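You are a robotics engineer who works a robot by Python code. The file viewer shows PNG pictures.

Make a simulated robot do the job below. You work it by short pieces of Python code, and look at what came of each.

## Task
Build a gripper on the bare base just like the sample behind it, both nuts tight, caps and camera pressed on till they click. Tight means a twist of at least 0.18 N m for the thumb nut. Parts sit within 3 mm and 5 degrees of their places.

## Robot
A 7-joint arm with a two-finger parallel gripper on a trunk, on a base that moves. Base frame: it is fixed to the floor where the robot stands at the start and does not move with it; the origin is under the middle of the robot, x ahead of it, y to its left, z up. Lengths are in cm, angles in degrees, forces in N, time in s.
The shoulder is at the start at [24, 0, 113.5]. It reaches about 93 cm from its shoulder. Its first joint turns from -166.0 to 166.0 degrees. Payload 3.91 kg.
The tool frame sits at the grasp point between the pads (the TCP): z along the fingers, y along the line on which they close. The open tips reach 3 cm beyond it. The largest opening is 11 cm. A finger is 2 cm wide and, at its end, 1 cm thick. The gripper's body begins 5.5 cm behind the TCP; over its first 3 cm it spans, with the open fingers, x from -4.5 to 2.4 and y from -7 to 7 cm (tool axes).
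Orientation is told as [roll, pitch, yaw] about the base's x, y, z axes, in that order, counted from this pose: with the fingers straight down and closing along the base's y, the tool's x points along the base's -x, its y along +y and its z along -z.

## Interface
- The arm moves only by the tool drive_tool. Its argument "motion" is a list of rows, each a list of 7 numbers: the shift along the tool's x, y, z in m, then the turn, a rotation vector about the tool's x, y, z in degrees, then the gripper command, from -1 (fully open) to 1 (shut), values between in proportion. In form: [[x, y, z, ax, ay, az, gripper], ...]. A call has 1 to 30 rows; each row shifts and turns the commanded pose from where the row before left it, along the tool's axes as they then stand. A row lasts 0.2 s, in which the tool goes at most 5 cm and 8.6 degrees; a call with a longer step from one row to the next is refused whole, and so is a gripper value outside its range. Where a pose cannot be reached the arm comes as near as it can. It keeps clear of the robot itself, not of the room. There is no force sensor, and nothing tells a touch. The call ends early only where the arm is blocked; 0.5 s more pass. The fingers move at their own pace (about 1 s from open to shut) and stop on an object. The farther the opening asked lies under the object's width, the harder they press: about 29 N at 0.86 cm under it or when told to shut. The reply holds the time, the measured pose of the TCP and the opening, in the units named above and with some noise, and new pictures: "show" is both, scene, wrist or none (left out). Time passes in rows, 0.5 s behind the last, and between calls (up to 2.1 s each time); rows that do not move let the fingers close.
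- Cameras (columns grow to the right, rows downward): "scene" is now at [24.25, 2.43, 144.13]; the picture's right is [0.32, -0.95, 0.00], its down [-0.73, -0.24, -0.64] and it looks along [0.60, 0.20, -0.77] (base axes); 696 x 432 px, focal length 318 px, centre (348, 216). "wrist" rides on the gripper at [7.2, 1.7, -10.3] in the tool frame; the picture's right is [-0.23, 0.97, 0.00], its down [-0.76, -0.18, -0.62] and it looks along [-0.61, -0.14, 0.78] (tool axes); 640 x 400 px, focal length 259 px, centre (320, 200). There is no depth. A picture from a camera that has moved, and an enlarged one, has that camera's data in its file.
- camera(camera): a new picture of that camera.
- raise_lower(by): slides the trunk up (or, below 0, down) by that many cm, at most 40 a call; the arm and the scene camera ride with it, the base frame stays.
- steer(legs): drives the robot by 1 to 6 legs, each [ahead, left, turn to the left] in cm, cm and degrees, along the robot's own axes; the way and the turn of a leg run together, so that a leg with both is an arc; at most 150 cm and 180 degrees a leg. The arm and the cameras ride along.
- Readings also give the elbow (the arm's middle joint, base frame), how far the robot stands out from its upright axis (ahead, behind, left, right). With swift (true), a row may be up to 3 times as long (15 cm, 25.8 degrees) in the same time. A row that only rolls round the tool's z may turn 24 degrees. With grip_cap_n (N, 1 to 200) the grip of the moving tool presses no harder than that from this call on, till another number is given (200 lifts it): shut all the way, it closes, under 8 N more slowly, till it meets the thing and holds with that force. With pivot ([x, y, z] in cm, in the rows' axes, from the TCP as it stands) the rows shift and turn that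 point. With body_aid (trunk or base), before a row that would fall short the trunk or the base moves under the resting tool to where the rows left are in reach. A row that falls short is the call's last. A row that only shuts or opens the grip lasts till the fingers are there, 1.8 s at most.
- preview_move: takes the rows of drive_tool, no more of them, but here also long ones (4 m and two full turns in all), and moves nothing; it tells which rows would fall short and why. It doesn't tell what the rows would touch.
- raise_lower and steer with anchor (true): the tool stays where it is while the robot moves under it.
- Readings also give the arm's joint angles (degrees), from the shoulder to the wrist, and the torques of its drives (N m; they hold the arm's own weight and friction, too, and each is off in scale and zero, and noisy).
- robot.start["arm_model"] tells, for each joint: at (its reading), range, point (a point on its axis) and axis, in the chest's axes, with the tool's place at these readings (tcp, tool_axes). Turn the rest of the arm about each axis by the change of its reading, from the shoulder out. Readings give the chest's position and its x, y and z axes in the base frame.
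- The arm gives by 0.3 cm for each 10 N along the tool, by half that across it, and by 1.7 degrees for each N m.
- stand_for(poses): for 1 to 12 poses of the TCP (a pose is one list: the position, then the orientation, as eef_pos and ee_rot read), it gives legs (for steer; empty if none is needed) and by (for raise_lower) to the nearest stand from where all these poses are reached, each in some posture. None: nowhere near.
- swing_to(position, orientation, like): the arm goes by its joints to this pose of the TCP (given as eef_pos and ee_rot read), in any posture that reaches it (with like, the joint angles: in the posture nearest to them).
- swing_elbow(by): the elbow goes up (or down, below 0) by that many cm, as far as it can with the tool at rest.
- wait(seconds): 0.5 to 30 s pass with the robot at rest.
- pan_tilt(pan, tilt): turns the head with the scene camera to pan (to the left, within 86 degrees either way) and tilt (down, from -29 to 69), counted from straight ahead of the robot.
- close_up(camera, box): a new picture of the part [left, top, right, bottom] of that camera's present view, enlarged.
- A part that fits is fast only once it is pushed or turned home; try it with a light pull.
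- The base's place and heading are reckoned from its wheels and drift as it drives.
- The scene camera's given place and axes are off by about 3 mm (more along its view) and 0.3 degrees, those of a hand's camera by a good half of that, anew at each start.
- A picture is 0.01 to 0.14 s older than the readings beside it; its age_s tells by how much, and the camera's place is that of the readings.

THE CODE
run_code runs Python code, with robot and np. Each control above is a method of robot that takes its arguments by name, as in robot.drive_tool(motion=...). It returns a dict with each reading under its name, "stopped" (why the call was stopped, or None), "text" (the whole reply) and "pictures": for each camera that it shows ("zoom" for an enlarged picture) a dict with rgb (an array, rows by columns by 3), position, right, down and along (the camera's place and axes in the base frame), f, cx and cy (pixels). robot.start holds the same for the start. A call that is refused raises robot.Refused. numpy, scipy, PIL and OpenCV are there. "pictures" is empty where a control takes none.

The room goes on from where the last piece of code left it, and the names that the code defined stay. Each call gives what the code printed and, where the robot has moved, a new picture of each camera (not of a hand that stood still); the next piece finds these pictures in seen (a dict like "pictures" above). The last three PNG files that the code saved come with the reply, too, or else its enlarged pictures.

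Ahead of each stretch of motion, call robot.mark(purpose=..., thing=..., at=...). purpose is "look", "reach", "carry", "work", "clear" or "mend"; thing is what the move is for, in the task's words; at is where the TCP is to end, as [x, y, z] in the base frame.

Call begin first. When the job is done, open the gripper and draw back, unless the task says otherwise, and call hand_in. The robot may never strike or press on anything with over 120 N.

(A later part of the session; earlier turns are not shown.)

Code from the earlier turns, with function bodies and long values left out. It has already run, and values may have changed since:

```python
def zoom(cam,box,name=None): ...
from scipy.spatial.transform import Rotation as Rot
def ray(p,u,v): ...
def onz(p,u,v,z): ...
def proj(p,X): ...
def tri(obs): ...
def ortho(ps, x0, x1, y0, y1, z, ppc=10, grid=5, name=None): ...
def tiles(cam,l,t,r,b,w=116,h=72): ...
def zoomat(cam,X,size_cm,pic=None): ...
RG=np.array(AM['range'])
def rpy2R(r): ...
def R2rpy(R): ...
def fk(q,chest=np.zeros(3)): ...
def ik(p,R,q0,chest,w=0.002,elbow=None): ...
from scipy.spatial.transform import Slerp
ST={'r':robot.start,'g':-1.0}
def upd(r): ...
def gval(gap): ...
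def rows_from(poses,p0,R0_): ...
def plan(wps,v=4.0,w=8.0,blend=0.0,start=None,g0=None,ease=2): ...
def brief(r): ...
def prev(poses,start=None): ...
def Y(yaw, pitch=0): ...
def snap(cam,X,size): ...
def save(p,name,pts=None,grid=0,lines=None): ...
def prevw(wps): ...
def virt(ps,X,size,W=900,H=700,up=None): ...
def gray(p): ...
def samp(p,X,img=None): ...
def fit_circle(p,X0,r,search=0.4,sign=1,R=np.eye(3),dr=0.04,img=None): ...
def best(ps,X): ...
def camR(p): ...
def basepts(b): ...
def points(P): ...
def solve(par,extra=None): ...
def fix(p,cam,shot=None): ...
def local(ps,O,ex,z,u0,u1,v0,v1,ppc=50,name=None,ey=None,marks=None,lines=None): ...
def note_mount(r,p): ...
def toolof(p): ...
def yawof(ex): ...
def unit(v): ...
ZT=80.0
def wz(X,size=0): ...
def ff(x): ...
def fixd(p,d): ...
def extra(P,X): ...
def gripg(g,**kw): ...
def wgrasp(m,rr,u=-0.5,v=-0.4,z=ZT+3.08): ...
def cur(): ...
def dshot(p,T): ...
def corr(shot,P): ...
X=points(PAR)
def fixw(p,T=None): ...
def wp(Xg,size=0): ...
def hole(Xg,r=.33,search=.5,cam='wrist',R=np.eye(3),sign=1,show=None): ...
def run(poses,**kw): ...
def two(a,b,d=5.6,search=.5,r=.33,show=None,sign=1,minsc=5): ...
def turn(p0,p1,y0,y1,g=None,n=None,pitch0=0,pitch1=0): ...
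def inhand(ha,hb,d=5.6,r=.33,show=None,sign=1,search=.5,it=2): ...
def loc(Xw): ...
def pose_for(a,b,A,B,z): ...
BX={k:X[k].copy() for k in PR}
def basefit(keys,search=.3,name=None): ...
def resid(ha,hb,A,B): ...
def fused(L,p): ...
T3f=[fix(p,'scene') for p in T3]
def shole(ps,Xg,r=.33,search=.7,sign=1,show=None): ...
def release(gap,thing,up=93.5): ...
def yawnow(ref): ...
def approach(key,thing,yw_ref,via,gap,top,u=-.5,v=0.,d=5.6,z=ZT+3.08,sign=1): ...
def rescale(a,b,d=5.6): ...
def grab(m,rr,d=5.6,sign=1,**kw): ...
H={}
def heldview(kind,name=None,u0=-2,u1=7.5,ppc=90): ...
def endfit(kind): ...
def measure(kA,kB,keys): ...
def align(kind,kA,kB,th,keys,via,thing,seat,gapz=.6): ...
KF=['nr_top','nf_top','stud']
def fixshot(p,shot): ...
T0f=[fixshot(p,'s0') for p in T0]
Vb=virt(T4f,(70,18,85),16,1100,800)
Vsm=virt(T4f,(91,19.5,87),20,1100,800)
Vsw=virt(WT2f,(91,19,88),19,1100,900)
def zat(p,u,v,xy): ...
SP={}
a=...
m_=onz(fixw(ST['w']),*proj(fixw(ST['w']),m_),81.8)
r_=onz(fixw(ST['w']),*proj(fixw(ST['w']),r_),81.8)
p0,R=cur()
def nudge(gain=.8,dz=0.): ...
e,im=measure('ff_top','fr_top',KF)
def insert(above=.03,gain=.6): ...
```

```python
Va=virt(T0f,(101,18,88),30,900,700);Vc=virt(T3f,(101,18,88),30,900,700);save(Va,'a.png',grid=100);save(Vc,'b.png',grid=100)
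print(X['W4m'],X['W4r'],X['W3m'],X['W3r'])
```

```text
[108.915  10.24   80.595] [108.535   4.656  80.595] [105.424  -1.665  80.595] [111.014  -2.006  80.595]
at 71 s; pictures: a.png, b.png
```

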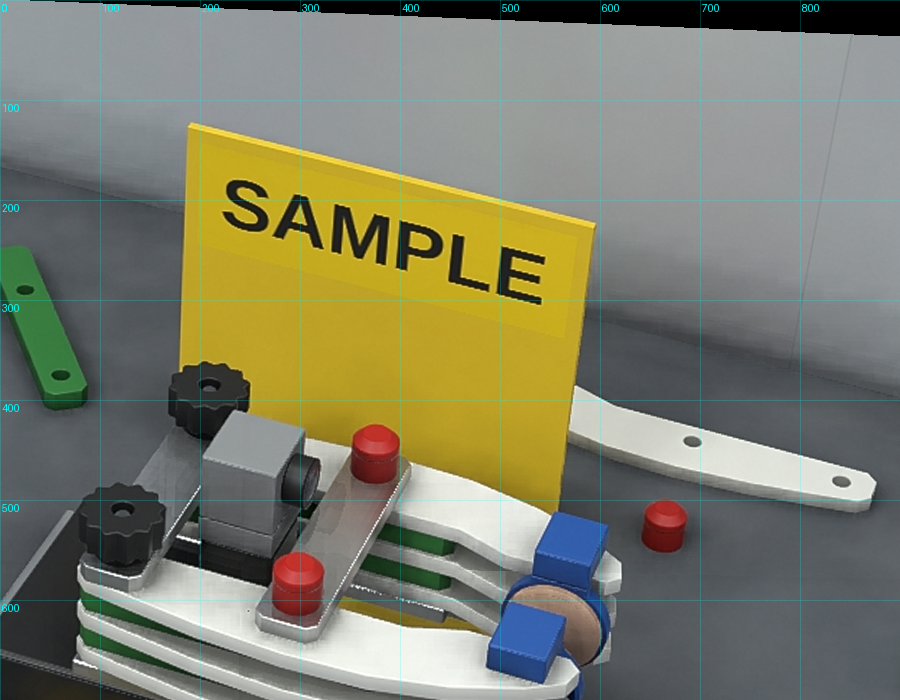

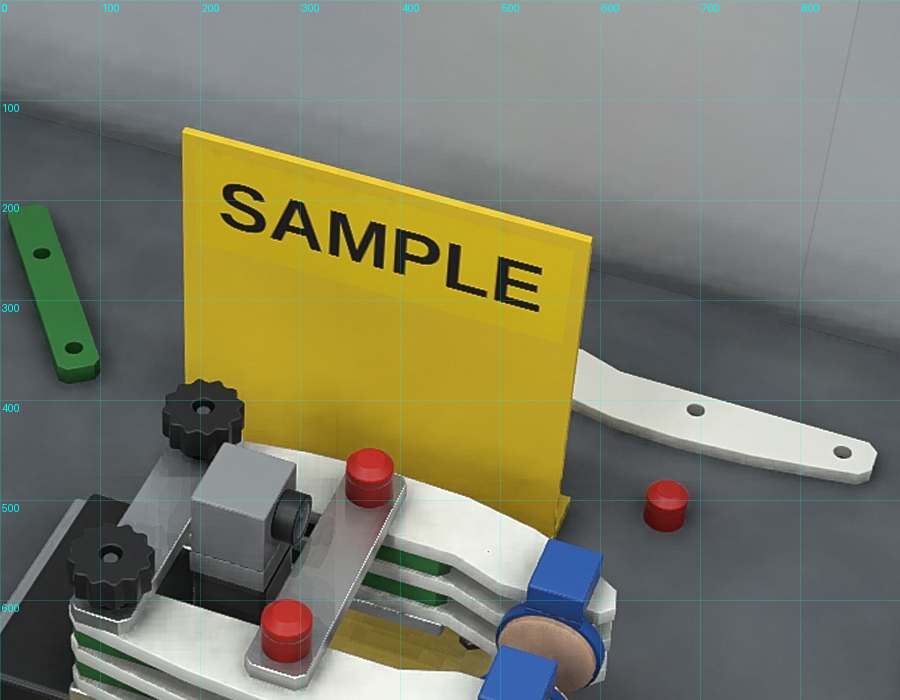

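```python
print(tri([(Va,189,126),(Vc,183,132)]),tri([(Va,595,227),(Vc,591,241)]), onz(Vc,570,497,80.3))
G,yw=wgrasp(X['W4m'],X['W4r'],u=-.3);print(G,yw)
p0,R=cur();up=np.array([p0[0],p0[1],94.])
via4=lambda G,yw:[(up,R,None,3),((80,8,94),Y(210),gval(4)),((92,1,93),Y(150)),((103,1.5,91),Y(100)),((107.5,6,88.5),Y(yw),gval(4.2))]
ps=plan(via4(G,yw)+[(G+[0,0,4],Y(yw)),(G,Y(yw))],w=8.3,blend=.8);prev(ps)
chest=np.array(ST['r']['chest position']);q=np.array(ST['r']['joint angles'])
for p,Rr,g in ps[::4]+[ps[-1]]:
    q,e=ik(p,Rr,q,chest,elbow=112);print(p.round(1),q.round(0),round(e,2),fk(q,chest)[2][3].round(0))
```

```text
(array([101.457,  27.541,  94.222]), [0.01, 0.01]) (array([100.901,  13.729,  94.034]), [0.024, 0.024]) [103.241  13.661  80.3  ]
[108.537  10.566  83.08 ] 86.1035546661833
28 every row is in reach
[70.7 19.5 89.8] [ -96.   88.   95.  132.   94.   88. -122.] 0.0 [ 40.  38. 112.]
[73.8 15.6 94. ] [ -88.   87.   87.  131.   90.   94. -110.] 0.0 [ 45.  38. 112.]
[79.3  9.  94. ] [-73.  87.  87. 124.  90.  94. -86.] 0.0 [ 54.  35. 112.]
[85.7  4.7 93.5] [-60.  87.  87. 113.  91.  93. -54.] 0.0 [ 61.  31. 112.]
[92.3  1.3 92.9] [-49.  88.  88.  99.  92.  92. -19.] 0.0 [ 66.  27. 112.]
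[99.4  1.3 91.7] [-40.  88.  89.  81.  92.  90.  23.] 0.0 [ 70.  22. 112.]
[107.3   7.   88.1] [-31.  88.  95.  53.  88.  85.  70.] 0.0 [ 73.  17. 112.]
[108.5  10.6  83.1] [-27.  89. 111.  43.  75.  76.  80.] 0.0 [ 74.  15. 112.]
at 71 s; pictures: scene, wrist
```

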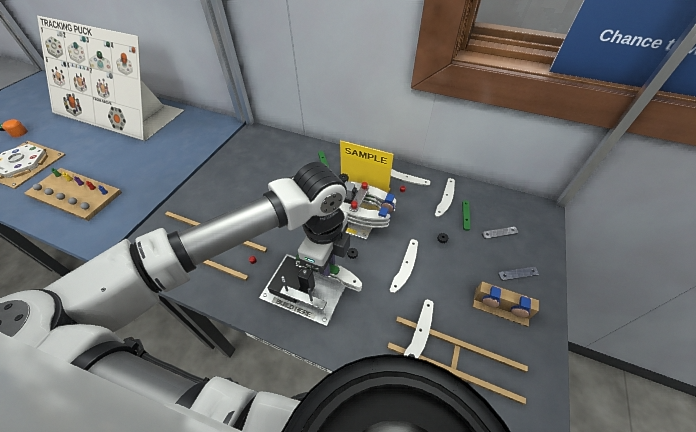

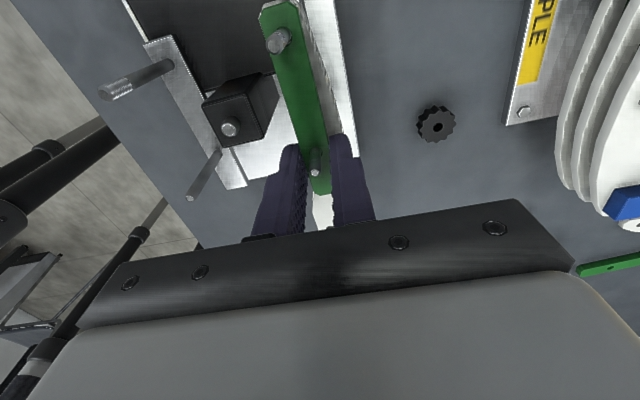

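```python
t,R=cur()
def boxl(x0,x1,y0,y1,z0,z1):
    c=lambda i,j,k:t+R@np.array([(x0,x1)[i],(y0,y1)[j],(z0,z1)[k]])
    return [[c(0,0,k),c(1,0,k),c(1,1,k),c(0,1,k),c(0,0,k)] for k in(0,1)]+[[c(i,j,0),c(i,j,1)] for i in(0,1) for j in(0,1)]
p=fix(zoomat('scene',t+[0,0,9],34),'scene');save(p,'a.png',lines=boxl(-2.4,2.4,-7,7,-8.5,-5.5));save(p,'b.png')
w=fixw(ST['w'])
for uv in((78,328),(575,265),(125,258),(518,199)):
    o,d=ray(w,*uv);o=R.T@(o-t);d=R.T@d;print(o+d*(2.4-o[0])/d[0])
```

```text
[ 2.4   -5.212 -7.628]
[ 2.4    5.374 -7.623]
[ 2.4   -5.361 -5.519]
[ 2.4    5.467 -5.739]
at 71 s; pictures: a.png, b.png
```

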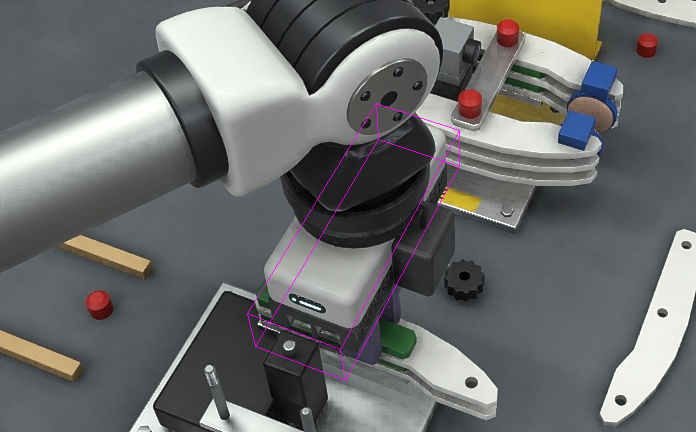

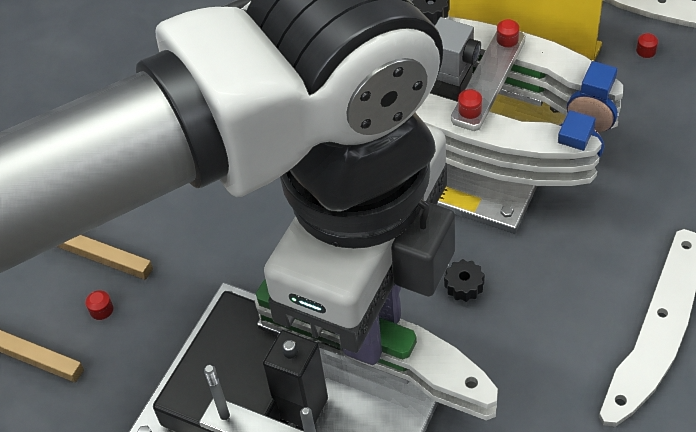

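```python
p0,R=release(3.0,'green spacer')
up=np.array([p0[0],p0[1],93.5])
via4=lambda G,yw:[(up,R,None,3),((80,8,93.5),Y(210),gval(3.8)),((92,1,93),Y(150),gval(4.4)),((103,1.5,91),Y(100)),((107.5,6.5,88.5),Y(yw))]
m_,r_=approach('W4','white finger plate',86,via4,4.4,80.6,u=-.3,v=-.4)
```

```text
t 71.8 tcp [70.68 19.5  89.06] gap 3.02 None
t 77.9 tcp [108.45  10.78  87.19] rpy [-0.03  0.01 86.54] err [-0.09  0.21  0.11] [ 0.03  0.01 -0.44] gap 4.46 q [-30.7, 86.1, 92.7, 46.4, 91.0, 85.4, 77.7] stop None
holes [108.77  10.28  80.6 ] [108.39   4.7   80.6 ] moved [-0.15  0.04  0.  ] [-0.15  0.05  0.  ] len 5.592 16.7 17.8
t 79.2 tcp [108.57  10.59  83.03] rpy [-0.03 -0.   86.04] err [ 0.18 -0.02 -0.05] [ 0.03 -0.    0.06] gap 4.46 q [-29.3, 82.9, 94.0, 43.8, 92.1, 82.1, 79.1] stop None
holes [108.86  10.3   80.6 ] [108.48   4.71  80.6 ] moved [0.09 0.02 0.  ] [0.09 0.01 0.  ] len 5.597 14.4 17.8
in the jaws [ 0.27 -0.3   2.43] [ 5.87 -0.31  2.43]
at 79 s; pictures: scene, wrist, a.png
```

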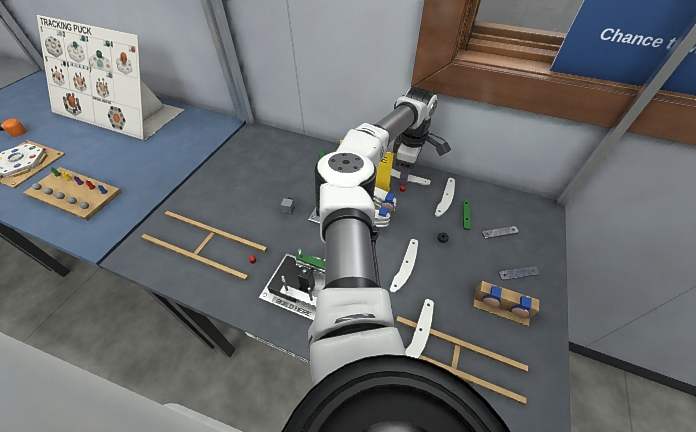

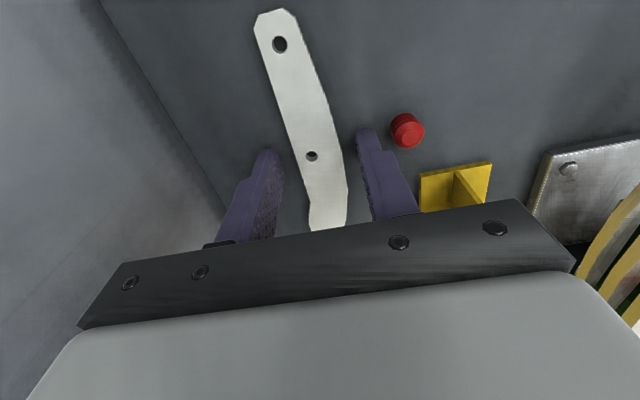

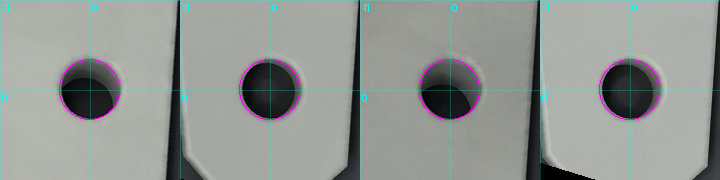

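```python
def align(kind,kA,kB,th,keys,via,thing,seat,gapz=.5):
    ha,hb=H['a'],H['b'];top=max(BX[kA][2],BX[kB][2])+th;H.update(th=th,seat=seat,top=top);e0=endfit(kind)
    t,R,yw=pose_for(ha,hb,BX[kA],BX[kB],top+gapz)
    robot.mark(purpose='carry',thing=thing,at=[float(t[0]),float(t[1]),float(seat+th+ha[2])])
    run(plan(via(t,yw)+[(t+[0,0,1.2],R),(t,R,None,.8)],w=8.3,blend=.8))
    e1=endfit(kind);print('outline',e0,e1);heldview(kind,'b.png')
    if np.linalg.norm(e1-e0)>.09: raise RuntimeError('slip?')
    e,im=measure(kA,kB,keys);ims=[im]
    for dz in(-.3,0):
        if e>.09: nudge(.75,dz);e,im=measure(kA,kB,keys);ims.append(im)
    save(np.vstack(ims),'a.png');return e
grab(m_,r_)
p0,R=cur()
e=align('W','ff_top','fr_top',.6,KF,lambda t,yw:[(p0+[0,0,2.5],R,None,2.5),((107,5,89),R),((103,0,92),Y(100)),((92,0,94.5),Y(150)),((80,8,95),Y(215))],'white finger plate, far side, top layer',86.8)
if e<.09: insert();print(endfit('W'))
```

```text
t 80.1 tcp [108.59  10.56  83.06] gap 2.52 None
in hand [ 0.28  -0.358  2.431] [ 5.867 -0.381  2.431] len 5.587 13.3 17.5
held [ 0.269 -0.362  2.453] [ 5.865 -0.384  2.453]
t 86.0 tcp [70.94 19.79 92.95] rpy [  0.15   0.16 -93.95] err [-0.1   0.01 -0.06] [-0.15  0.16  0.23] gap 2.51 q [-96.7, 91.4, 89.5, 132.7, 88.9, 89.3, -121.9] stop None
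outline [-0.015  0.   ] [-0.015  0.   ]
base offset [0.067 0.004 0.   ] 5.1
residual [-0.154  0.014  1.59 ] [-0.132  0.009  1.056]
t 86.5 tcp [71.04 19.84 92.66] rpy [  0.11   0.08 -93.98] err [-0.02  0.06  0.  ] [-0.05  0.02  0.17] gap 2.51 q [-96.6, 91.2, 90.0, 132.5, 89.3, 89.1, -121.9] stop None
base offset [0.064 0.011 0.   ] 5.3
residual [-0.05   0.061  1.296] [-0.026  0.055  0.753]
t 87.7 tcp [71.11 19.8  89.88] rpy [ -0.3   -0.11 -93.42] err [ 0.04 -0.01 -0.  ] [ 0.35 -0.15 -0.43] gap 2.51 q [-96.1, 89.6, 94.1, 131.9, 92.8, 87.4, -122.4] stop None
[0. 0.]
at 88 s; pictures: scene, wrist, b.png, a.png, c.png
```

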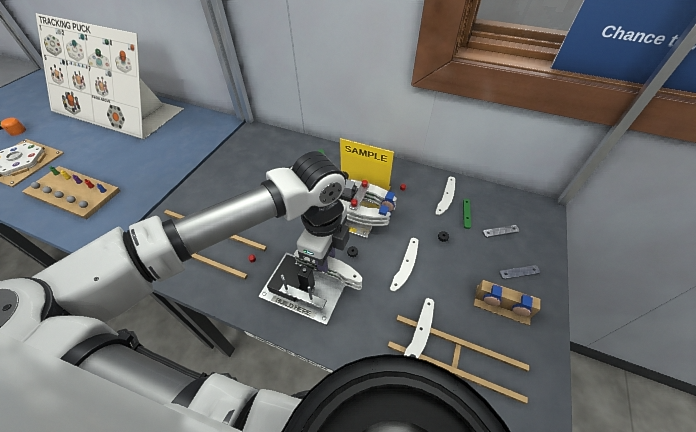

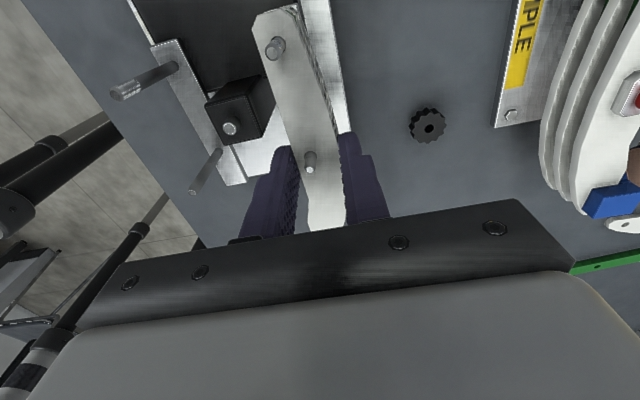

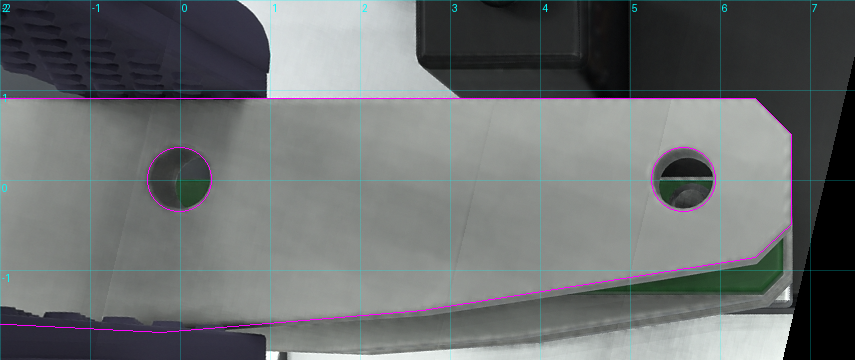

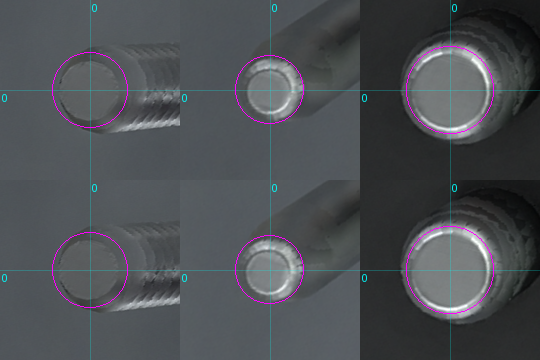

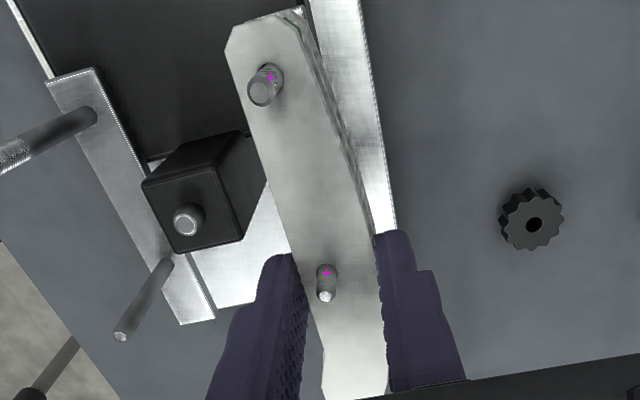

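```python
GP=np.array([0,0,2.74])
def gpose(xy,h,yw,tau,g):
    R=Y(yw,tau);return (np.array([xy[0],xy[1],ZT+h])-R@GP,R,g)
def hmin(tau): t=np.radians(abs(tau));return .25+np.sin(t)+.26*np.cos(t)
def sstep(n):
    u=np.linspace(0,n,n*20+1);v=np.minimum(1,np.minimum(u,n-u)/1.5);s=np.concatenate([[0],np.cumsum(v[1:]+v[:-1])]);return (s/s[-1])[20::20]
def flipA(xy0,xy1,yw,h0=None,T=60,n=9):
    out=[]
    for s in sstep(n):
        k=min(1,s/.45);k=k*k*(3-2*k);tau=T*s
        out.append(gpose(np.array(xy0)+(np.array(xy1)-xy0)*k,hmin(tau)+(0 if h0 is None else (1-k)*h0),yw,tau,1.))
    return out
def flipB(xy1,xy3,yw,T=60,T2=-62,h3=9.3,n=17):
    out=[]
    for s in sstep(n):
        tau=T+(T2-T)*s;k=np.sin(min(1,s/.6)*np.pi/2)
        out.append(gpose(np.array(xy1)+(np.array(xy3)-xy1)*s,hmin(T)+(h3-hmin(T))*k,yw,tau,1.))
    return out
def flipC(xy3,yw,th0=114,T2=-62,h3=9.3,L=8.15,hend=.45,n=13,k=1.4):
    hd=Y(yw)[:2,0];th=np.radians(np.linspace(th0,180,40))
    hh=L*np.sin(th)+.3*np.abs(np.cos(th));hh=hend+(hh-hh[-1])*(hh[0]+.3-hend)/(hh[0]-hh[-1]);dx=k*L*(np.cos(th[0])-np.cos(th))
    ta=T2*(1-np.linspace(0,1,40))
    pre=h3-hh[0];P=np.vstack([[0,h3,T2],np.stack([dx+max(pre,0)*.9,hh,ta],1)])
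    c=np.concatenate([[0],np.cumsum(np.maximum(np.linalg.norm(np.diff(P[:,:2],axis=0),axis=1)/1.3,np.abs(np.diff(P[:,2]))/6))])
    out=[]
    for s in sstep(n):
        a,h,tau=[np.interp(s*c[-1],c,P[:,i]) for i in range(3)];out.append(gpose(np.array(xy3)+hd*a,max(h,hmin(tau)-.15),yw,tau,1.))
    return out
G2_,yw=wgrasp(X['W2m'],X['W2r'],u=-.3);ywf=yw%360-180;print(G2_,ywf)
XY1=(77.5,2.8);XY3=(87.5,2.2)
A_=flipA(G2_[:2],XY1,ywf);B_=flipB(XY1,XY3,ywf);C_=flipC(XY3,ywf)
p0,R=cur();up=np.array([p0[0],p0[1],93.5])
go=plan([(up,R,None,3)]+turn(up,G2_+[0,0,7],266,ywf)+[(G2_,Y(ywf))],w=8.3)
prev(go[5::6]+[go[-1]]+A_[1::2]+[A_[-1]]+B_[1::2]+[B_[-1]]+C_[1::2]+[C_[-1]])
for nm,S_ in(('A',A_),('B',B_),('C',C_)):
    rw=np.array(rows_from(S_[1:],*S_[0][:2]));print(nm,np.linalg.norm(rw[:,:3],axis=1).max(),np.linalg.norm(rw[:,3:6],axis=1).max())
q=np.array([-70,85,90,120,90,90,130.])
for p,Rr,g in (A_+B_+C_)[::3]:
    q,e=ik(p,Rr,q,chest,elbow=114);print((p+Rr@GP).round(1),q.round(0),round(e,2),fk(q,chest)[2][3].round(0))
```

```text
[80.653  3.79  83.08 ] -4.072039753888561
28 would fall short: row 20, 21, 22, 23 (row 20: joint 5 at its end (1 is at the shoulder); short by 0.3 cm and 4.0 degrees; another posture of the arm reaches the last pose; with body_aid the robot looks for a place from which the rows are in reach)
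A 0.010878292556010796 8.000000000000007
B 0.0161812823539435 7.870967741935491
C 0.012244018179570734 6.164820342161534
[80.6  3.8 80.6] [-61.  92. 107. 119.  94.  76. 126.] 0.0 [ 61.  31. 114.]
[77.5  2.8 80.9] [-51.  93. 109. 106.  73.  88. 133.] 0.0 [ 65.  28. 114.]
[77.5  2.8 81.2] [-37.  94. 121.  85.  52. 100. 145.] 0.0 [ 71.  21. 114.]
[77.7  2.8 81.7] [-32.  94. 126.  78.  45. 105. 149.] 0.0 [ 72.  19. 114.]
[79.6  2.7 85.4] [-47.  93. 105.  96.  65. 100. 136.] 0.0 [ 67.  26. 114.]
[81.5  2.6 88.3] [-57.  91.  94. 113.  82.  92. 128.] 0.0 [ 63.  30. 114.]
[83.5  2.4 89.3] [-65.  91.  93. 127. 102.  80. 121.] 0.0 [ 58.  33. 114.]
[85.4  2.3 89.3] [-71.  92. 101. 139. 132.  67. 107.] 0.0 [ 55.  35. 114.]
[87.3  2.2 89.3] [-84.  63. 105. 142. 164.  67. 122.] 1.62 [47. 33. 96.]
[86.4  2.3 88.1] [-122.   21.  121.  142.  164.   68.  172.] 2.15 [37. 13. 79.]
[83.2  2.5 86.5] [-74.  92. 113. 144. 154.  64.  94.] 0.0 [ 53.  35. 114.]
[80.8  2.7 84.3] [-71.  93. 107. 139. 127.  67. 107.] 0.0 [ 55.  35. 114.]
[79.6  2.8 81.6] [-65.  92. 106. 129. 106.  72. 117.] 0.0 [ 58.  33. 114.]
at 88 s; pictures: scene, wrist
```

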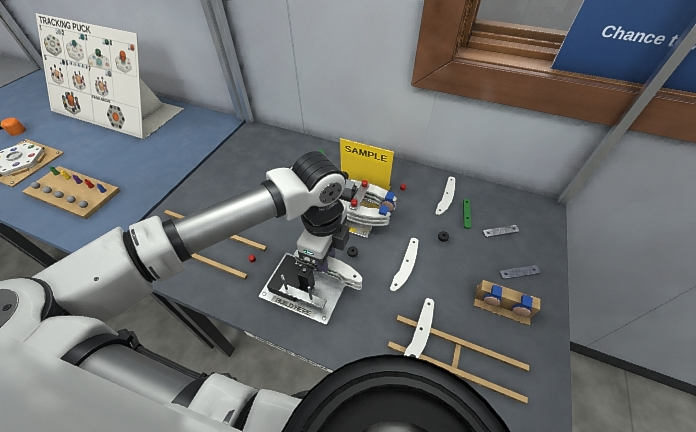

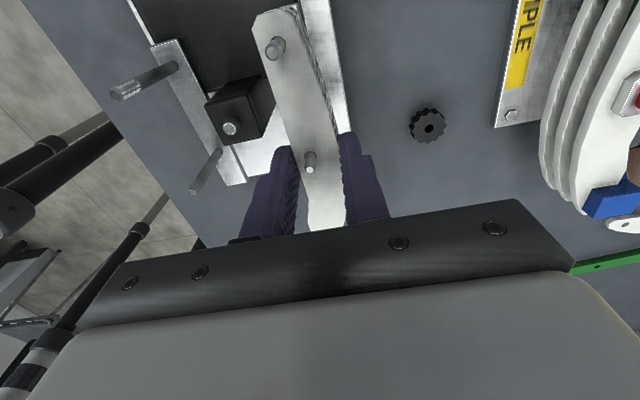

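```python
def flipB(xy1,xy3,yw,yw3,T=60,T2=-54,h3=9.2,n=16):
    out=[]
    for s in sstep(n):
        tau=T+(T2-T)*s;k=np.sin(min(1,s/.6)*np.pi/2)
        out.append(gpose(np.array(xy1)+(np.array(xy3)-xy1)*s,hmin(T)+(h3-hmin(T))*k,yw+(yw3-yw)*s,tau,1.))
    return out
def flipC(xy3,yw,th0=108,T2=-54,h3=9.2,L=8.15,hend=.45,n=14,k=1.5):
    hd=Y(yw)[:2,0];u=np.linspace(0,1,40);th=np.radians(th0+(180-th0)*u)
    hh=L*np.sin(th)+.3*np.abs(np.cos(th));hh=hend+(hh-hh[-1])*(hh[0]+.25-hend)/(hh[0]-hh[-1])
    dx=L*(np.cos(th[0])-np.cos(th));dx=np.concatenate([[0],np.cumsum(np.diff(dx)*np.interp(u[1:],[0,.35,.6],[k*1.15,k,1]))])
    ta=T2*np.interp(u,[0,.18,1],[1,1,0])
    pre=h3-hh[0];P=np.vstack([[0,h3,T2],np.stack([dx+max(pre,0)*.7,hh,ta],1)])
    c=np.concatenate([[0],np.cumsum(np.maximum(np.linalg.norm(np.diff(P[:,:2],axis=0),axis=1)/1.3,np.abs(np.diff(P[:,2]))/6))])
    out=[]
    for s in sstep(n):
        a,h,tau=[np.interp(s*c[-1],c,P[:,i]) for i in range(3)];out.append(gpose(np.array(xy3)+hd*a,max(h,hmin(tau)-.15),yw,tau,1.))
    return out
for XY3,yw3,T2 in(((87.5,2.2),ywf,-54),((88,5),10,-58),((88,6),18,-58),((88,6),18,-62)):
    A_=flipA(G2_[:2],XY1,ywf,T=62);B_=flipB(XY1,XY3,ywf,yw3,62,T2);C_=flipC(XY3,yw3,T2=T2)
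    r=robot.preview_move(motion=rows_from(go[5::6]+[go[-1]]+A_[1::2]+[A_[-1]]+B_[1::2]+C_[1::2],*cur()))
    q=np.array([-70,85,90,120,90,90,130.]);Q=[]
    for p,Rr,g in (A_+B_+C_):
        q,e=ik(p,Rr,q,chest,elbow=112);Q.append(q)
    print(XY3,yw3,T2,r['text'][:150],np.min(Q,0).round(0),np.max(Q,0).round(0),(C_[-1][0]).round(1))
```

```text
(87.5, 2.2) -4.072039753888561 -54 would fall short: row 22 (row 22: joint 5 at its end (1 is at the shoulder); short by 2.3 cm and 0.0 degrees; another posture of the arm reaches the l [-84.  72.  90.  74.  45.  63.  93.] [-31.  91. 126. 146. 164. 109. 150.] [78.9  2.8 83.2]
(88, 5) 10 -58 would fall short: row 21, 22 (row 21: joint 2, 5 at its end (1 is at the shoulder); short by 1.8 cm and 1.0 degrees; another posture of the arm reache [-71.  88.  91.  74.  45.  73.  32.] [-31. 124. 142. 146. 164. 109. 150.] [79.5  3.5 83.2]
(88, 6) 18 -58 every row is in reach [-69.  88.  91.  74.  45.  78.  54.] [-31. 104. 126. 144. 164. 109. 150.] [79.8  3.3 83.2]
(88, 6) 18 -62 every row is in reach [-69.  88.  91.  74.  45.  78.  36.] [-31. 115. 137. 145. 164. 109. 150.] [79.8  3.3 83.2]
at 88 s; pictures: scene, wrist
```

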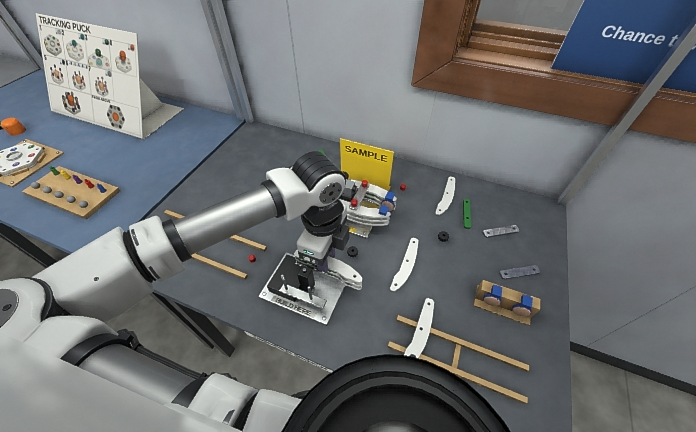

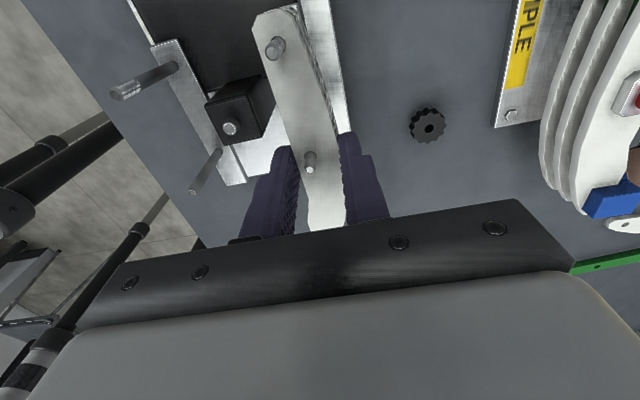

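```python
RGs=RG.copy();RG=RG+np.array([-30,30])
for XY3,yw3,T2 in(((88,5.5),18,-58),((88,5.5),18,-52),((88,5.5),25,-56),((87,5.5),35,-56),((86,6),45,-58),((85,7),60,-58)):
    C_=flipC(XY3,yw3,T2=T2);out=[]
    for ez in(106,112,118):
        q=np.array([-70,90,100,140,150,70,80.]);Q=[]
        for p,Rr,g in C_[:9:2]:
            q,e=ik(p,Rr,q,chest,elbow=ez);Q.append(q)
        out.append(np.max(Q,0)[[2,3,4,5]].round(0))
    print(XY3,yw3,T2,out)
RG=RGs
```

```text
(88, 5.5) 18 -58 [array([115., 144., 173.,  93.]), array([118., 144., 169.,  90.]), array([123., 144., 165.,  88.])]
(88, 5.5) 18 -52 [array([110., 143., 163.,  92.]), array([113., 143., 160.,  88.]), array([117., 143., 157.,  83.])]
(88, 5.5) 25 -56 [array([112., 142., 167., 101.]), array([115., 142., 161.,  97.]), array([120., 142., 156.,  93.])]
(87, 5.5) 35 -56 [array([111., 139., 162., 111.]), array([114., 139., 154., 107.]), array([119., 139., 148., 102.])]
(86, 6) 45 -58 [array([110., 135., 158., 121.]), array([115., 135., 149., 116.]), array([120., 135., 141., 109.])]
(85, 7) 60 -58 [array([107., 128., 148., 129.]), array([113., 128., 137., 122.]), array([119., 128., 128., 114.])]
at 88 s; pictures: none, as the robot has not moved
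```

```python
def rear_from_tip(m,t,s=1):
    d=unit((t-m)*[1,1,0]);ex=Rot.from_euler('z',-np.arctan2(s*.6,-6.8)).apply(d);return m+5.6*ex
def approach_tip(key,thing,via,top,u=-.3,z=ZT+3.08,gap=4.4):
    m,t=X[key+'m'].copy(),X[key+'t'].copy();m[2]=t[2]=top
    def gr(m,t):
        G,yw=wgrasp(m,rear_from_tip(m,t),u,-.4,z);return G,yw%360-180
    G,yw=gr(m,t);robot.mark(purpose='reach',thing=thing,at=list(map(float,G)))
    run(plan(via(G,yw)+[(G+[0,0,4],Y(yw),gval(gap),2.5)],w=8.3,blend=.8))
    sh=[];m,t=two(m,t,6.83,show=sh);G,yw=gr(m,t)
    run(plan([(G+[0,0,1.8],Y(yw)),(G,Y(yw),None,1.5)],v=2.5,ease=1.5))
    m,t=two(m,t,6.83,show=sh);save(np.hstack(sh),'a.png');X[key+'m'],X[key+'t']=m,t
    print('in the jaws',loc(m).round(2),loc(t).round(2));return G,yw
p0,R=release(4.0,'white finger plate')
up=np.array([p0[0],p0[1],93.5])
G,ywf=approach_tip('W2','white finger plate, to turn over',lambda G,yw:[(up,R,None,3)]+turn(up,G+[0,0,8],266,yw,gval(4.4)),80.6)
```

```text
t 88.5 tcp [71.1 19.8 89.9] gap 4.0 None
t 96.9 tcp [80.61  3.77 87.22] rpy [-0.09 -0.1  -3.85] err [-0.04 -0.02  0.14] [ 0.09 -0.1  -0.16] gap 4.31 q [-64.0, 89.6, 98.1, 123.0, 94.8, 83.3, 124.6] stop None
holes [80.92  4.21 80.6 ] [74.18  5.28 80.6 ] moved [-0.06  0.05  0.  ] [-0.05  0.04  0.  ] len 6.822 15.1 19.5
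t 97.9 tcp [80.51  3.83 83.01] rpy [-0.04 -0.03 -4.35] err [-0.09 -0.01 -0.07] [ 0.04 -0.03  0.4 ] gap 4.31 q [-63.4, 87.0, 103.2, 121.6, 99.6, 80.3, 125.1] stop None
holes [80.8   4.24 80.6 ] [74.09  5.32 80.6 ] moved [-0.12  0.03  0.  ] [-0.09  0.04  0.  ] len 6.795 12.3 19.1
in the jaws [-0.26  0.43  2.41] [6.51 1.   2.41]
at 98 s; pictures: scene, wrist, a.png
```

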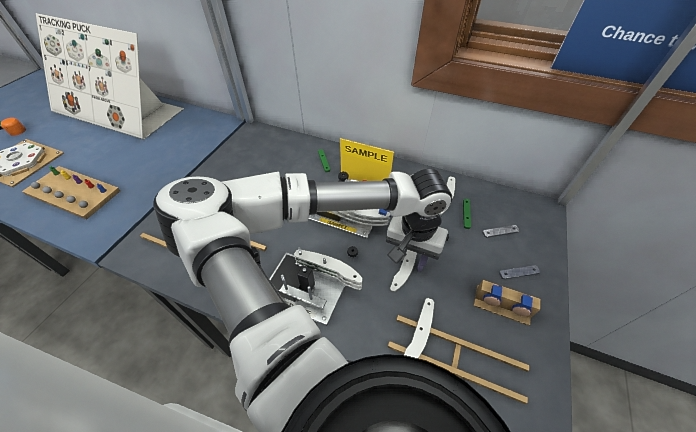

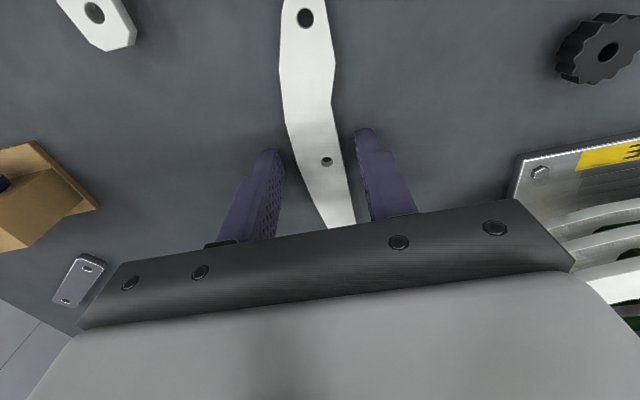

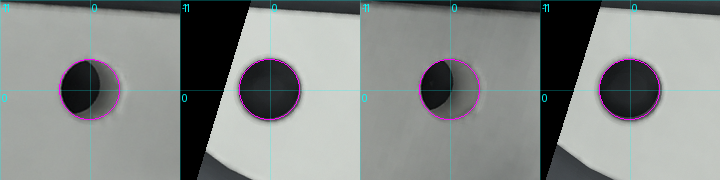

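```python
gripg(1.0,grip_cap_n=10)
t,R=cur();gp=t+R@GP;print(gp)
A_=flipA(gp[:2],XY1,ywf,T=62,n=10)
robot.mark(purpose='work',thing='white finger plate, turn it over',at=list(map(float,A_[-1][0])))
run(A_)
t,R=ST['T'];print(t+R@GP)
save(zoomat('scene',t+R@GP,26),'a.png')
```

```text
t 99.8 tcp [80.52  3.83 83.01] gap 2.55 None
[80.518  3.825 80.27 ]
t 102.2 tcp [80.09  2.69 82.62] rpy [ 0.15 61.6  -3.48] err [0.18 0.06 0.08] [ 0.27 -0.4  -0.22] gap 2.55 q [-34.9, 86.1, 117.3, 75.5, 51.4, 113.9, 144.1] stop None
[77.684  2.843 81.316]
at 102 s; pictures: scene, wrist, a.png
```

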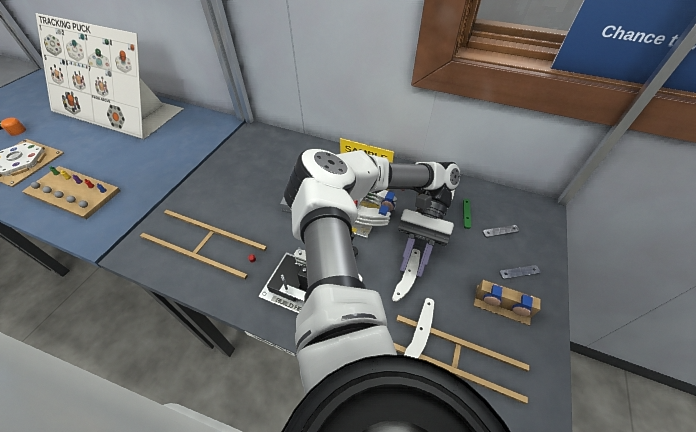

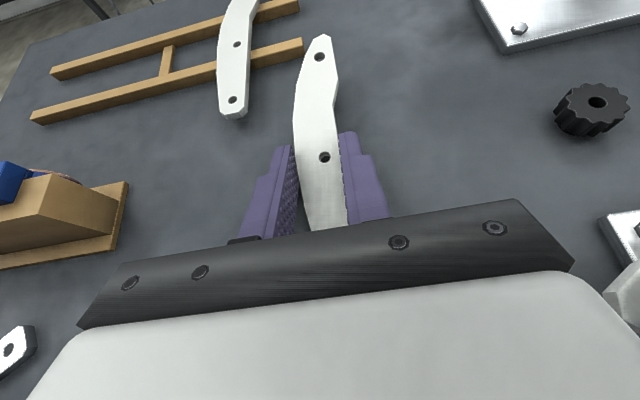

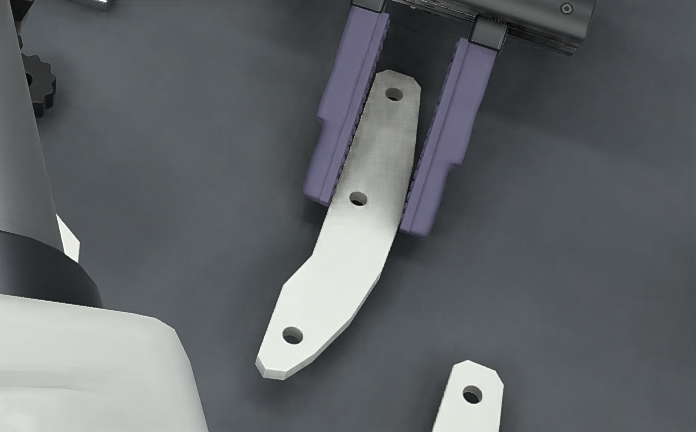

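```python
t,R=cur()
ps_=fix(zoomat('scene',t+R@GP,26),'scene');w=fixw(ST['w'])
m,e1=tri([(ps_,358.5,199),(w,325,157.5)]);tp,e2=tri([(ps_,292.5,335.5),(w,319.5,57)])
print(m,tp,e1,e2,np.linalg.norm(m-tp),loc(m),loc(tp));d=loc(tp)-loc(m);print('phi',np.degrees(np.arctan2(d[2],d[0])))
def phi_wrist(uv_m,uv_t,ym=.4,yt=1.0):
    """in-hand angle from the wrist picture alone: both holes, 6.8 apart, the middle one on the plane near the pivot"""
    t,R=ST['T'];w=fixw(ST['w']);o,a=ray(w,*uv_m);_,b=ray(w,*uv_t);o=R.T@(o-t);a=R.T@a;b=R.T@b
    return o+a*(ym-o[1])/a[1],o+b*(yt-o[1])/b[1]
print(phi_wrist((325,157.5),(319.5,57)))
```

```text
[77.993  3.202 81.523] [71.314  4.263 82.516] [0.028, 0.028] [0.006, 0.006] 6.83518406210788 [0.046 0.378 2.39 ] [4.121 1.017 7.84 ]
phi 53.21142006848504
(array([0.016, 0.4  , 2.448]), array([4.03 , 1.   , 8.395]))
at 102 s; pictures: 501_zoom.png
```

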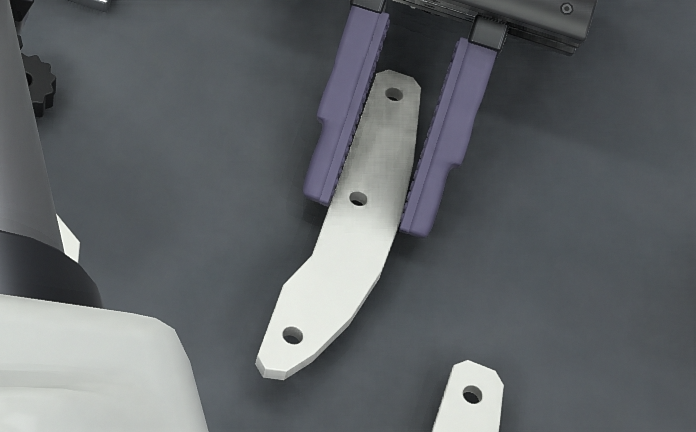

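```python
XY3=(88.5,6.0);YW3=22;T2=-54
B_=flipB(XY1,XY3,ywf,YW3,62,T2,n=17);C_=flipC(XY3,YW3,th0=107,T2=T2)
prev(B_+C_[:12])
robot.mark(purpose='work',thing='white finger plate, turn it over',at=list(map(float,C_[-1][0])))
run(B_)
t,R=ST['T'];print(t+R@GP)
save(zoomat('scene',t+R@GP,30),'a.png')
```

```text
29 every row is in reach
t 105.9 tcp [86.39  5.06 90.8 ] rpy [ -0.22 -53.54  21.75] err [-0.05 -0.11 -0.01] [0.42 0.46 0.15] gap 2.55 q [-56.5, 104.6, 116.0, 138.0, 152.1, 82.4, 60.4] stop None
[88.443  5.866 89.175]
at 106 s; pictures: scene, wrist, a.png
```

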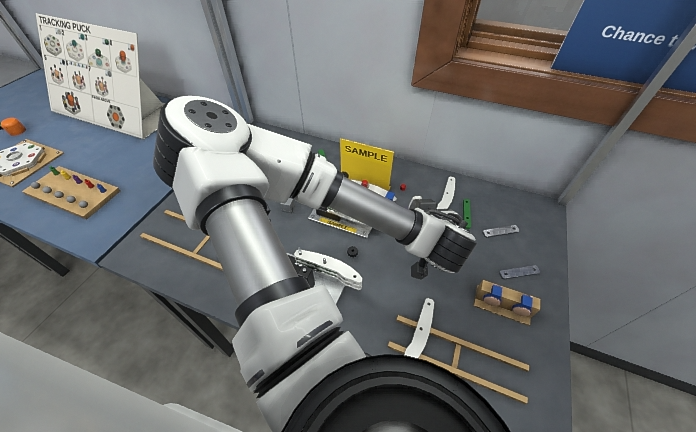

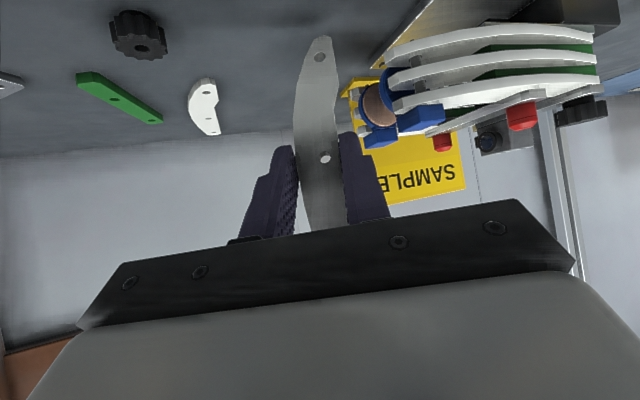

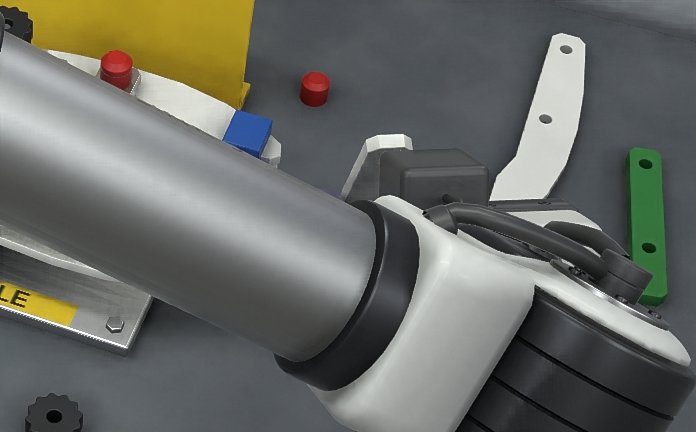

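```python
C_=flipC(XY3,YW3,th0=107,T2=T2,L=8.2,hend=.5,n=15)
print(np.array([[*(p+R@GP),R2rpy(R)[1]] for p,R,g in C_]).round(1))
run(C_)
t,R=ST['T'];print(t+R@GP)
save(zoomat('scene',t+R@GP,26),'a.png')
```

```text
[[ 88.3   5.9  88.9 -54. ]
 [ 87.6   5.6  88.1 -54. ]
 [ 86.6   5.2  87.9 -54. ]
 [ 85.5   4.8  87.6 -54. ]
 [ 84.5   4.4  87.2 -50.4]
 [ 83.5   4.   86.7 -44.9]
 [ 82.6   3.6  86.1 -39.5]
 [ 82.    3.4  85.5 -34. ]
 [ 81.5   3.2  84.8 -28.6]
 [ 81.1   3.   84.  -23.1]
 [ 80.8   2.9  83.3 -17.7]
 [ 80.5   2.8  82.4 -12.3]
 [ 80.4   2.7  81.6  -6.8]
 [ 80.3   2.7  80.8  -1.8]
 [ 80.3   2.7  80.5   0. ]]
t 109.3 tcp [80.33  2.62 83.09] rpy [ 0.44 -0.4  22.05] err [ 0.01 -0.07 -0.15] [-0.44 -0.4  -0.05] gap 2.55 q [-59.1, 96.9, 108.7, 122.3, 94.6, 70.9, 95.1] stop None
[80.337  2.648 80.348]
at 109 s; pictures: scene, wrist, a.png
```

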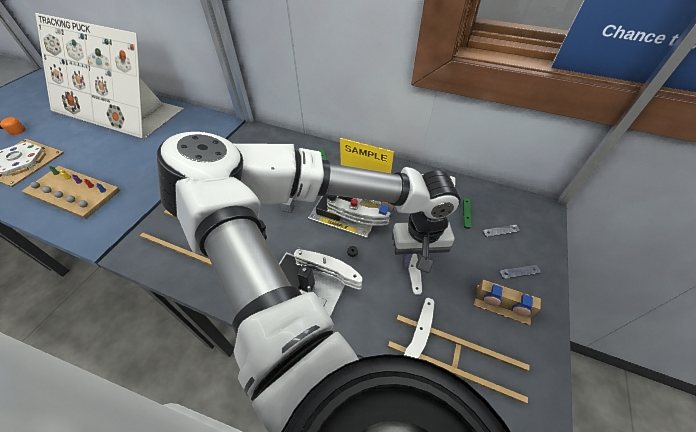

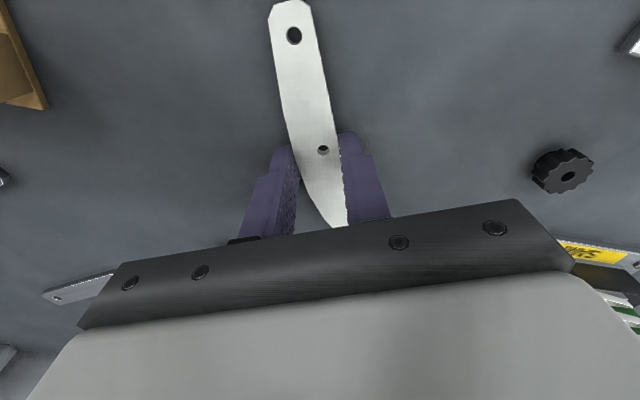

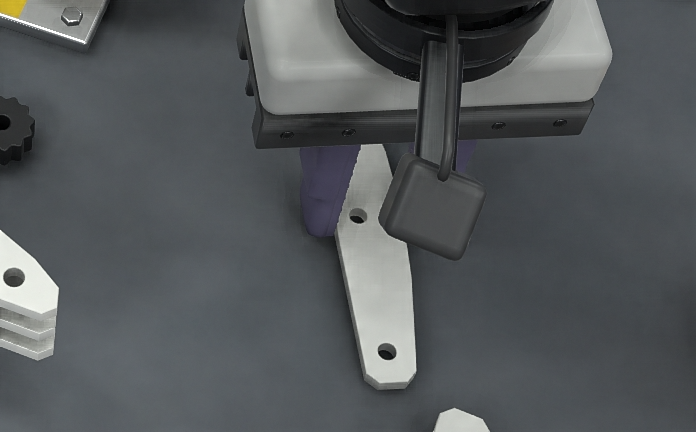

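```python
def stereo_holes(gs,r=.33,name='a.png',search=.6):
    out=[];sh=[]
    for g in gs:
        g=np.array(g,float)
        for it in range(2):
            pw=wp(g);cw,_=fit_circle(pw,g,r,search if it==0 else .2);psn=fix(zoomat('scene',g,0),'scene');cs,_=fit_circle(psn,cw,r,search if it==0 else .25)
            g,e=tri([(pw,*proj(pw,cw)),(psn,*proj(psn,cs))])
        sh+=[local(pw,cw,[1,0,0],0,-1,1,-1,1,80,marks=[(0,0,r)]),local(psn,cs,[1,0,0],0,-1,1,-1,1,80,marks=[(0,0,r)])];out.append(g);print(g,e,loc(g))
    save(np.hstack(sh),name);return out
w=fixw(ST['w']);m_,r_=stereo_holes([onz(w,323,150,80.8),onz(w,294,35,80.9)])
print(np.linalg.norm(m_-r_));d=loc(r_)-loc(m_);print('tilt in hand',np.degrees(np.arctan2(d[2],d[0])))
```

```text
[79.605  2.836 81.012] [0.062, 0.062] [0.603 0.454 2.075]
[74.546  0.773 80.99 ] [0.009, 0.009] [6.066 0.442 2.059]
5.463347378882399
tilt in hand -0.1669048111577189
at 109 s; pictures: a.png
```

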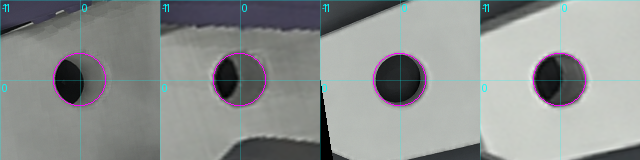

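```python
def lying(m,rr):
    pm=wp(m);pr=wp(rr);cm,_=fit_circle(pm,m,.33,.4);cr,_=fit_circle(pr,rr,.33,.4);um=proj(pm,cm);ur=proj(pr,cr)
    ds=np.linspace(-.3,1,131);Ls=[np.linalg.norm(onz(pm,*um,80.6+d)-onz(pr,*ur,80.6+d*1.66)) for d in ds]
    d=np.interp(-5.6,-np.array(Ls),ds);a,b=onz(pm,*um,80.6+d),onz(pr,*ur,80.6+d*1.66)
    print('lift at the grip',round(d,3),'tilt',round(np.degrees(d/8.45),2),loc(a),loc(b));return a,b,d
m_,r_,dl=lying(onz(w,323,150,80.7),onz(w,294,35,80.7))
H.update(a=loc(m_),b=loc(r_),d=5.6);heldview('Wn','a.png')
```

```text
lift at the grip -0.061 tilt -0.41 [0.429 0.385 2.549] [6.029 0.382 2.55 ]
at 109 s; pictures: a.png
```

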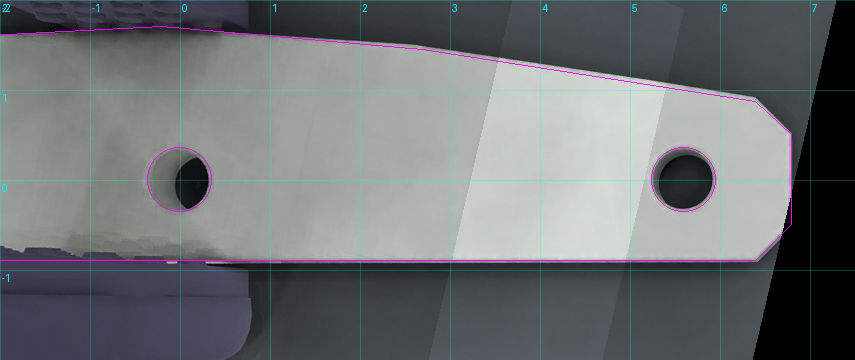

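```python
gripg(1.0,grip_cap_n=200)
sh=[];a,b=inhand([.45,.385,2.5],[6.03,.385,2.5],show=sh,search=.3);H['a'],H['b']=rescale(a,b);H['d']=5.6;print(H['a'],H['b'])
p0,R=cur();KN=['fr_top','ff_top','stud']
def via_near(t,yw):
    y0=yawnow(22);return [(p0+[0,0,2.5],R,None,2.5),(p0+[-2,0,9],Y(y0+30))]+turn(p0+[-2,0,9],[72,10,95],y0+30,y0+120)+turn([72,10,95],t+[0,0,1.6],y0+120,yw)
e=align('Wn','nf_top','nr_top',.6,KN,via_near,'white finger plate, near side, first layer',84.0)
```

```text
t 110.1 tcp [80.33  2.61 83.1 ] gap 2.53 None
in hand [0.46  0.395 2.5  ] [6.042 0.395 2.5  ] len 5.582 11.9 19.1
[0.445 0.392 2.529] [6.04  0.392 2.529]
t 117.8 tcp [63.46 20.23 93.04] rpy [ -0.01  -0.24 -93.62] err [-0.03  0.16 -0.04] [ 0.01 -0.24  0.13] gap 2.52 q [-109.2, 108.3, 95.7, 143.1, 83.0, 72.0, -118.1] stop None
outline [-0.015  0.03 ] [-0.03   0.045]
base offset [0.075 0.049 0.   ] 5.2
residual [-0.101  0.102  1.605] [-0.089  0.096  1.031]
t 118.4 tcp [63.49 20.11 92.73] rpy [  0.02  -0.2  -93.02] err [-0.04 -0.04 -0.  ] [-0.02 -0.1  -0.53] gap 2.52 q [-108.9, 108.1, 96.3, 143.1, 83.6, 71.7, -119.1] stop None
base offset [0.06  0.007 0.   ] 4.9
residual [-0.056  0.03   1.296] [-0.102  0.027  0.726]
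t 118.8 tcp [63.62 20.12 92.73] rpy [ -0.15   0.22 -93.56] err [0.09 0.04 0.01] [0.16 0.3  0.25] gap 2.52 q [-108.4, 108.3, 96.4, 143.1, 83.9, 71.9, -119.0] stop None
base offset [0.101 0.041 0.   ] 4.8
residual [0.033 0.029 1.299] [0.039 0.022 0.77 ]
at 119 s; pictures: scene, wrist, b.png, a.png
```

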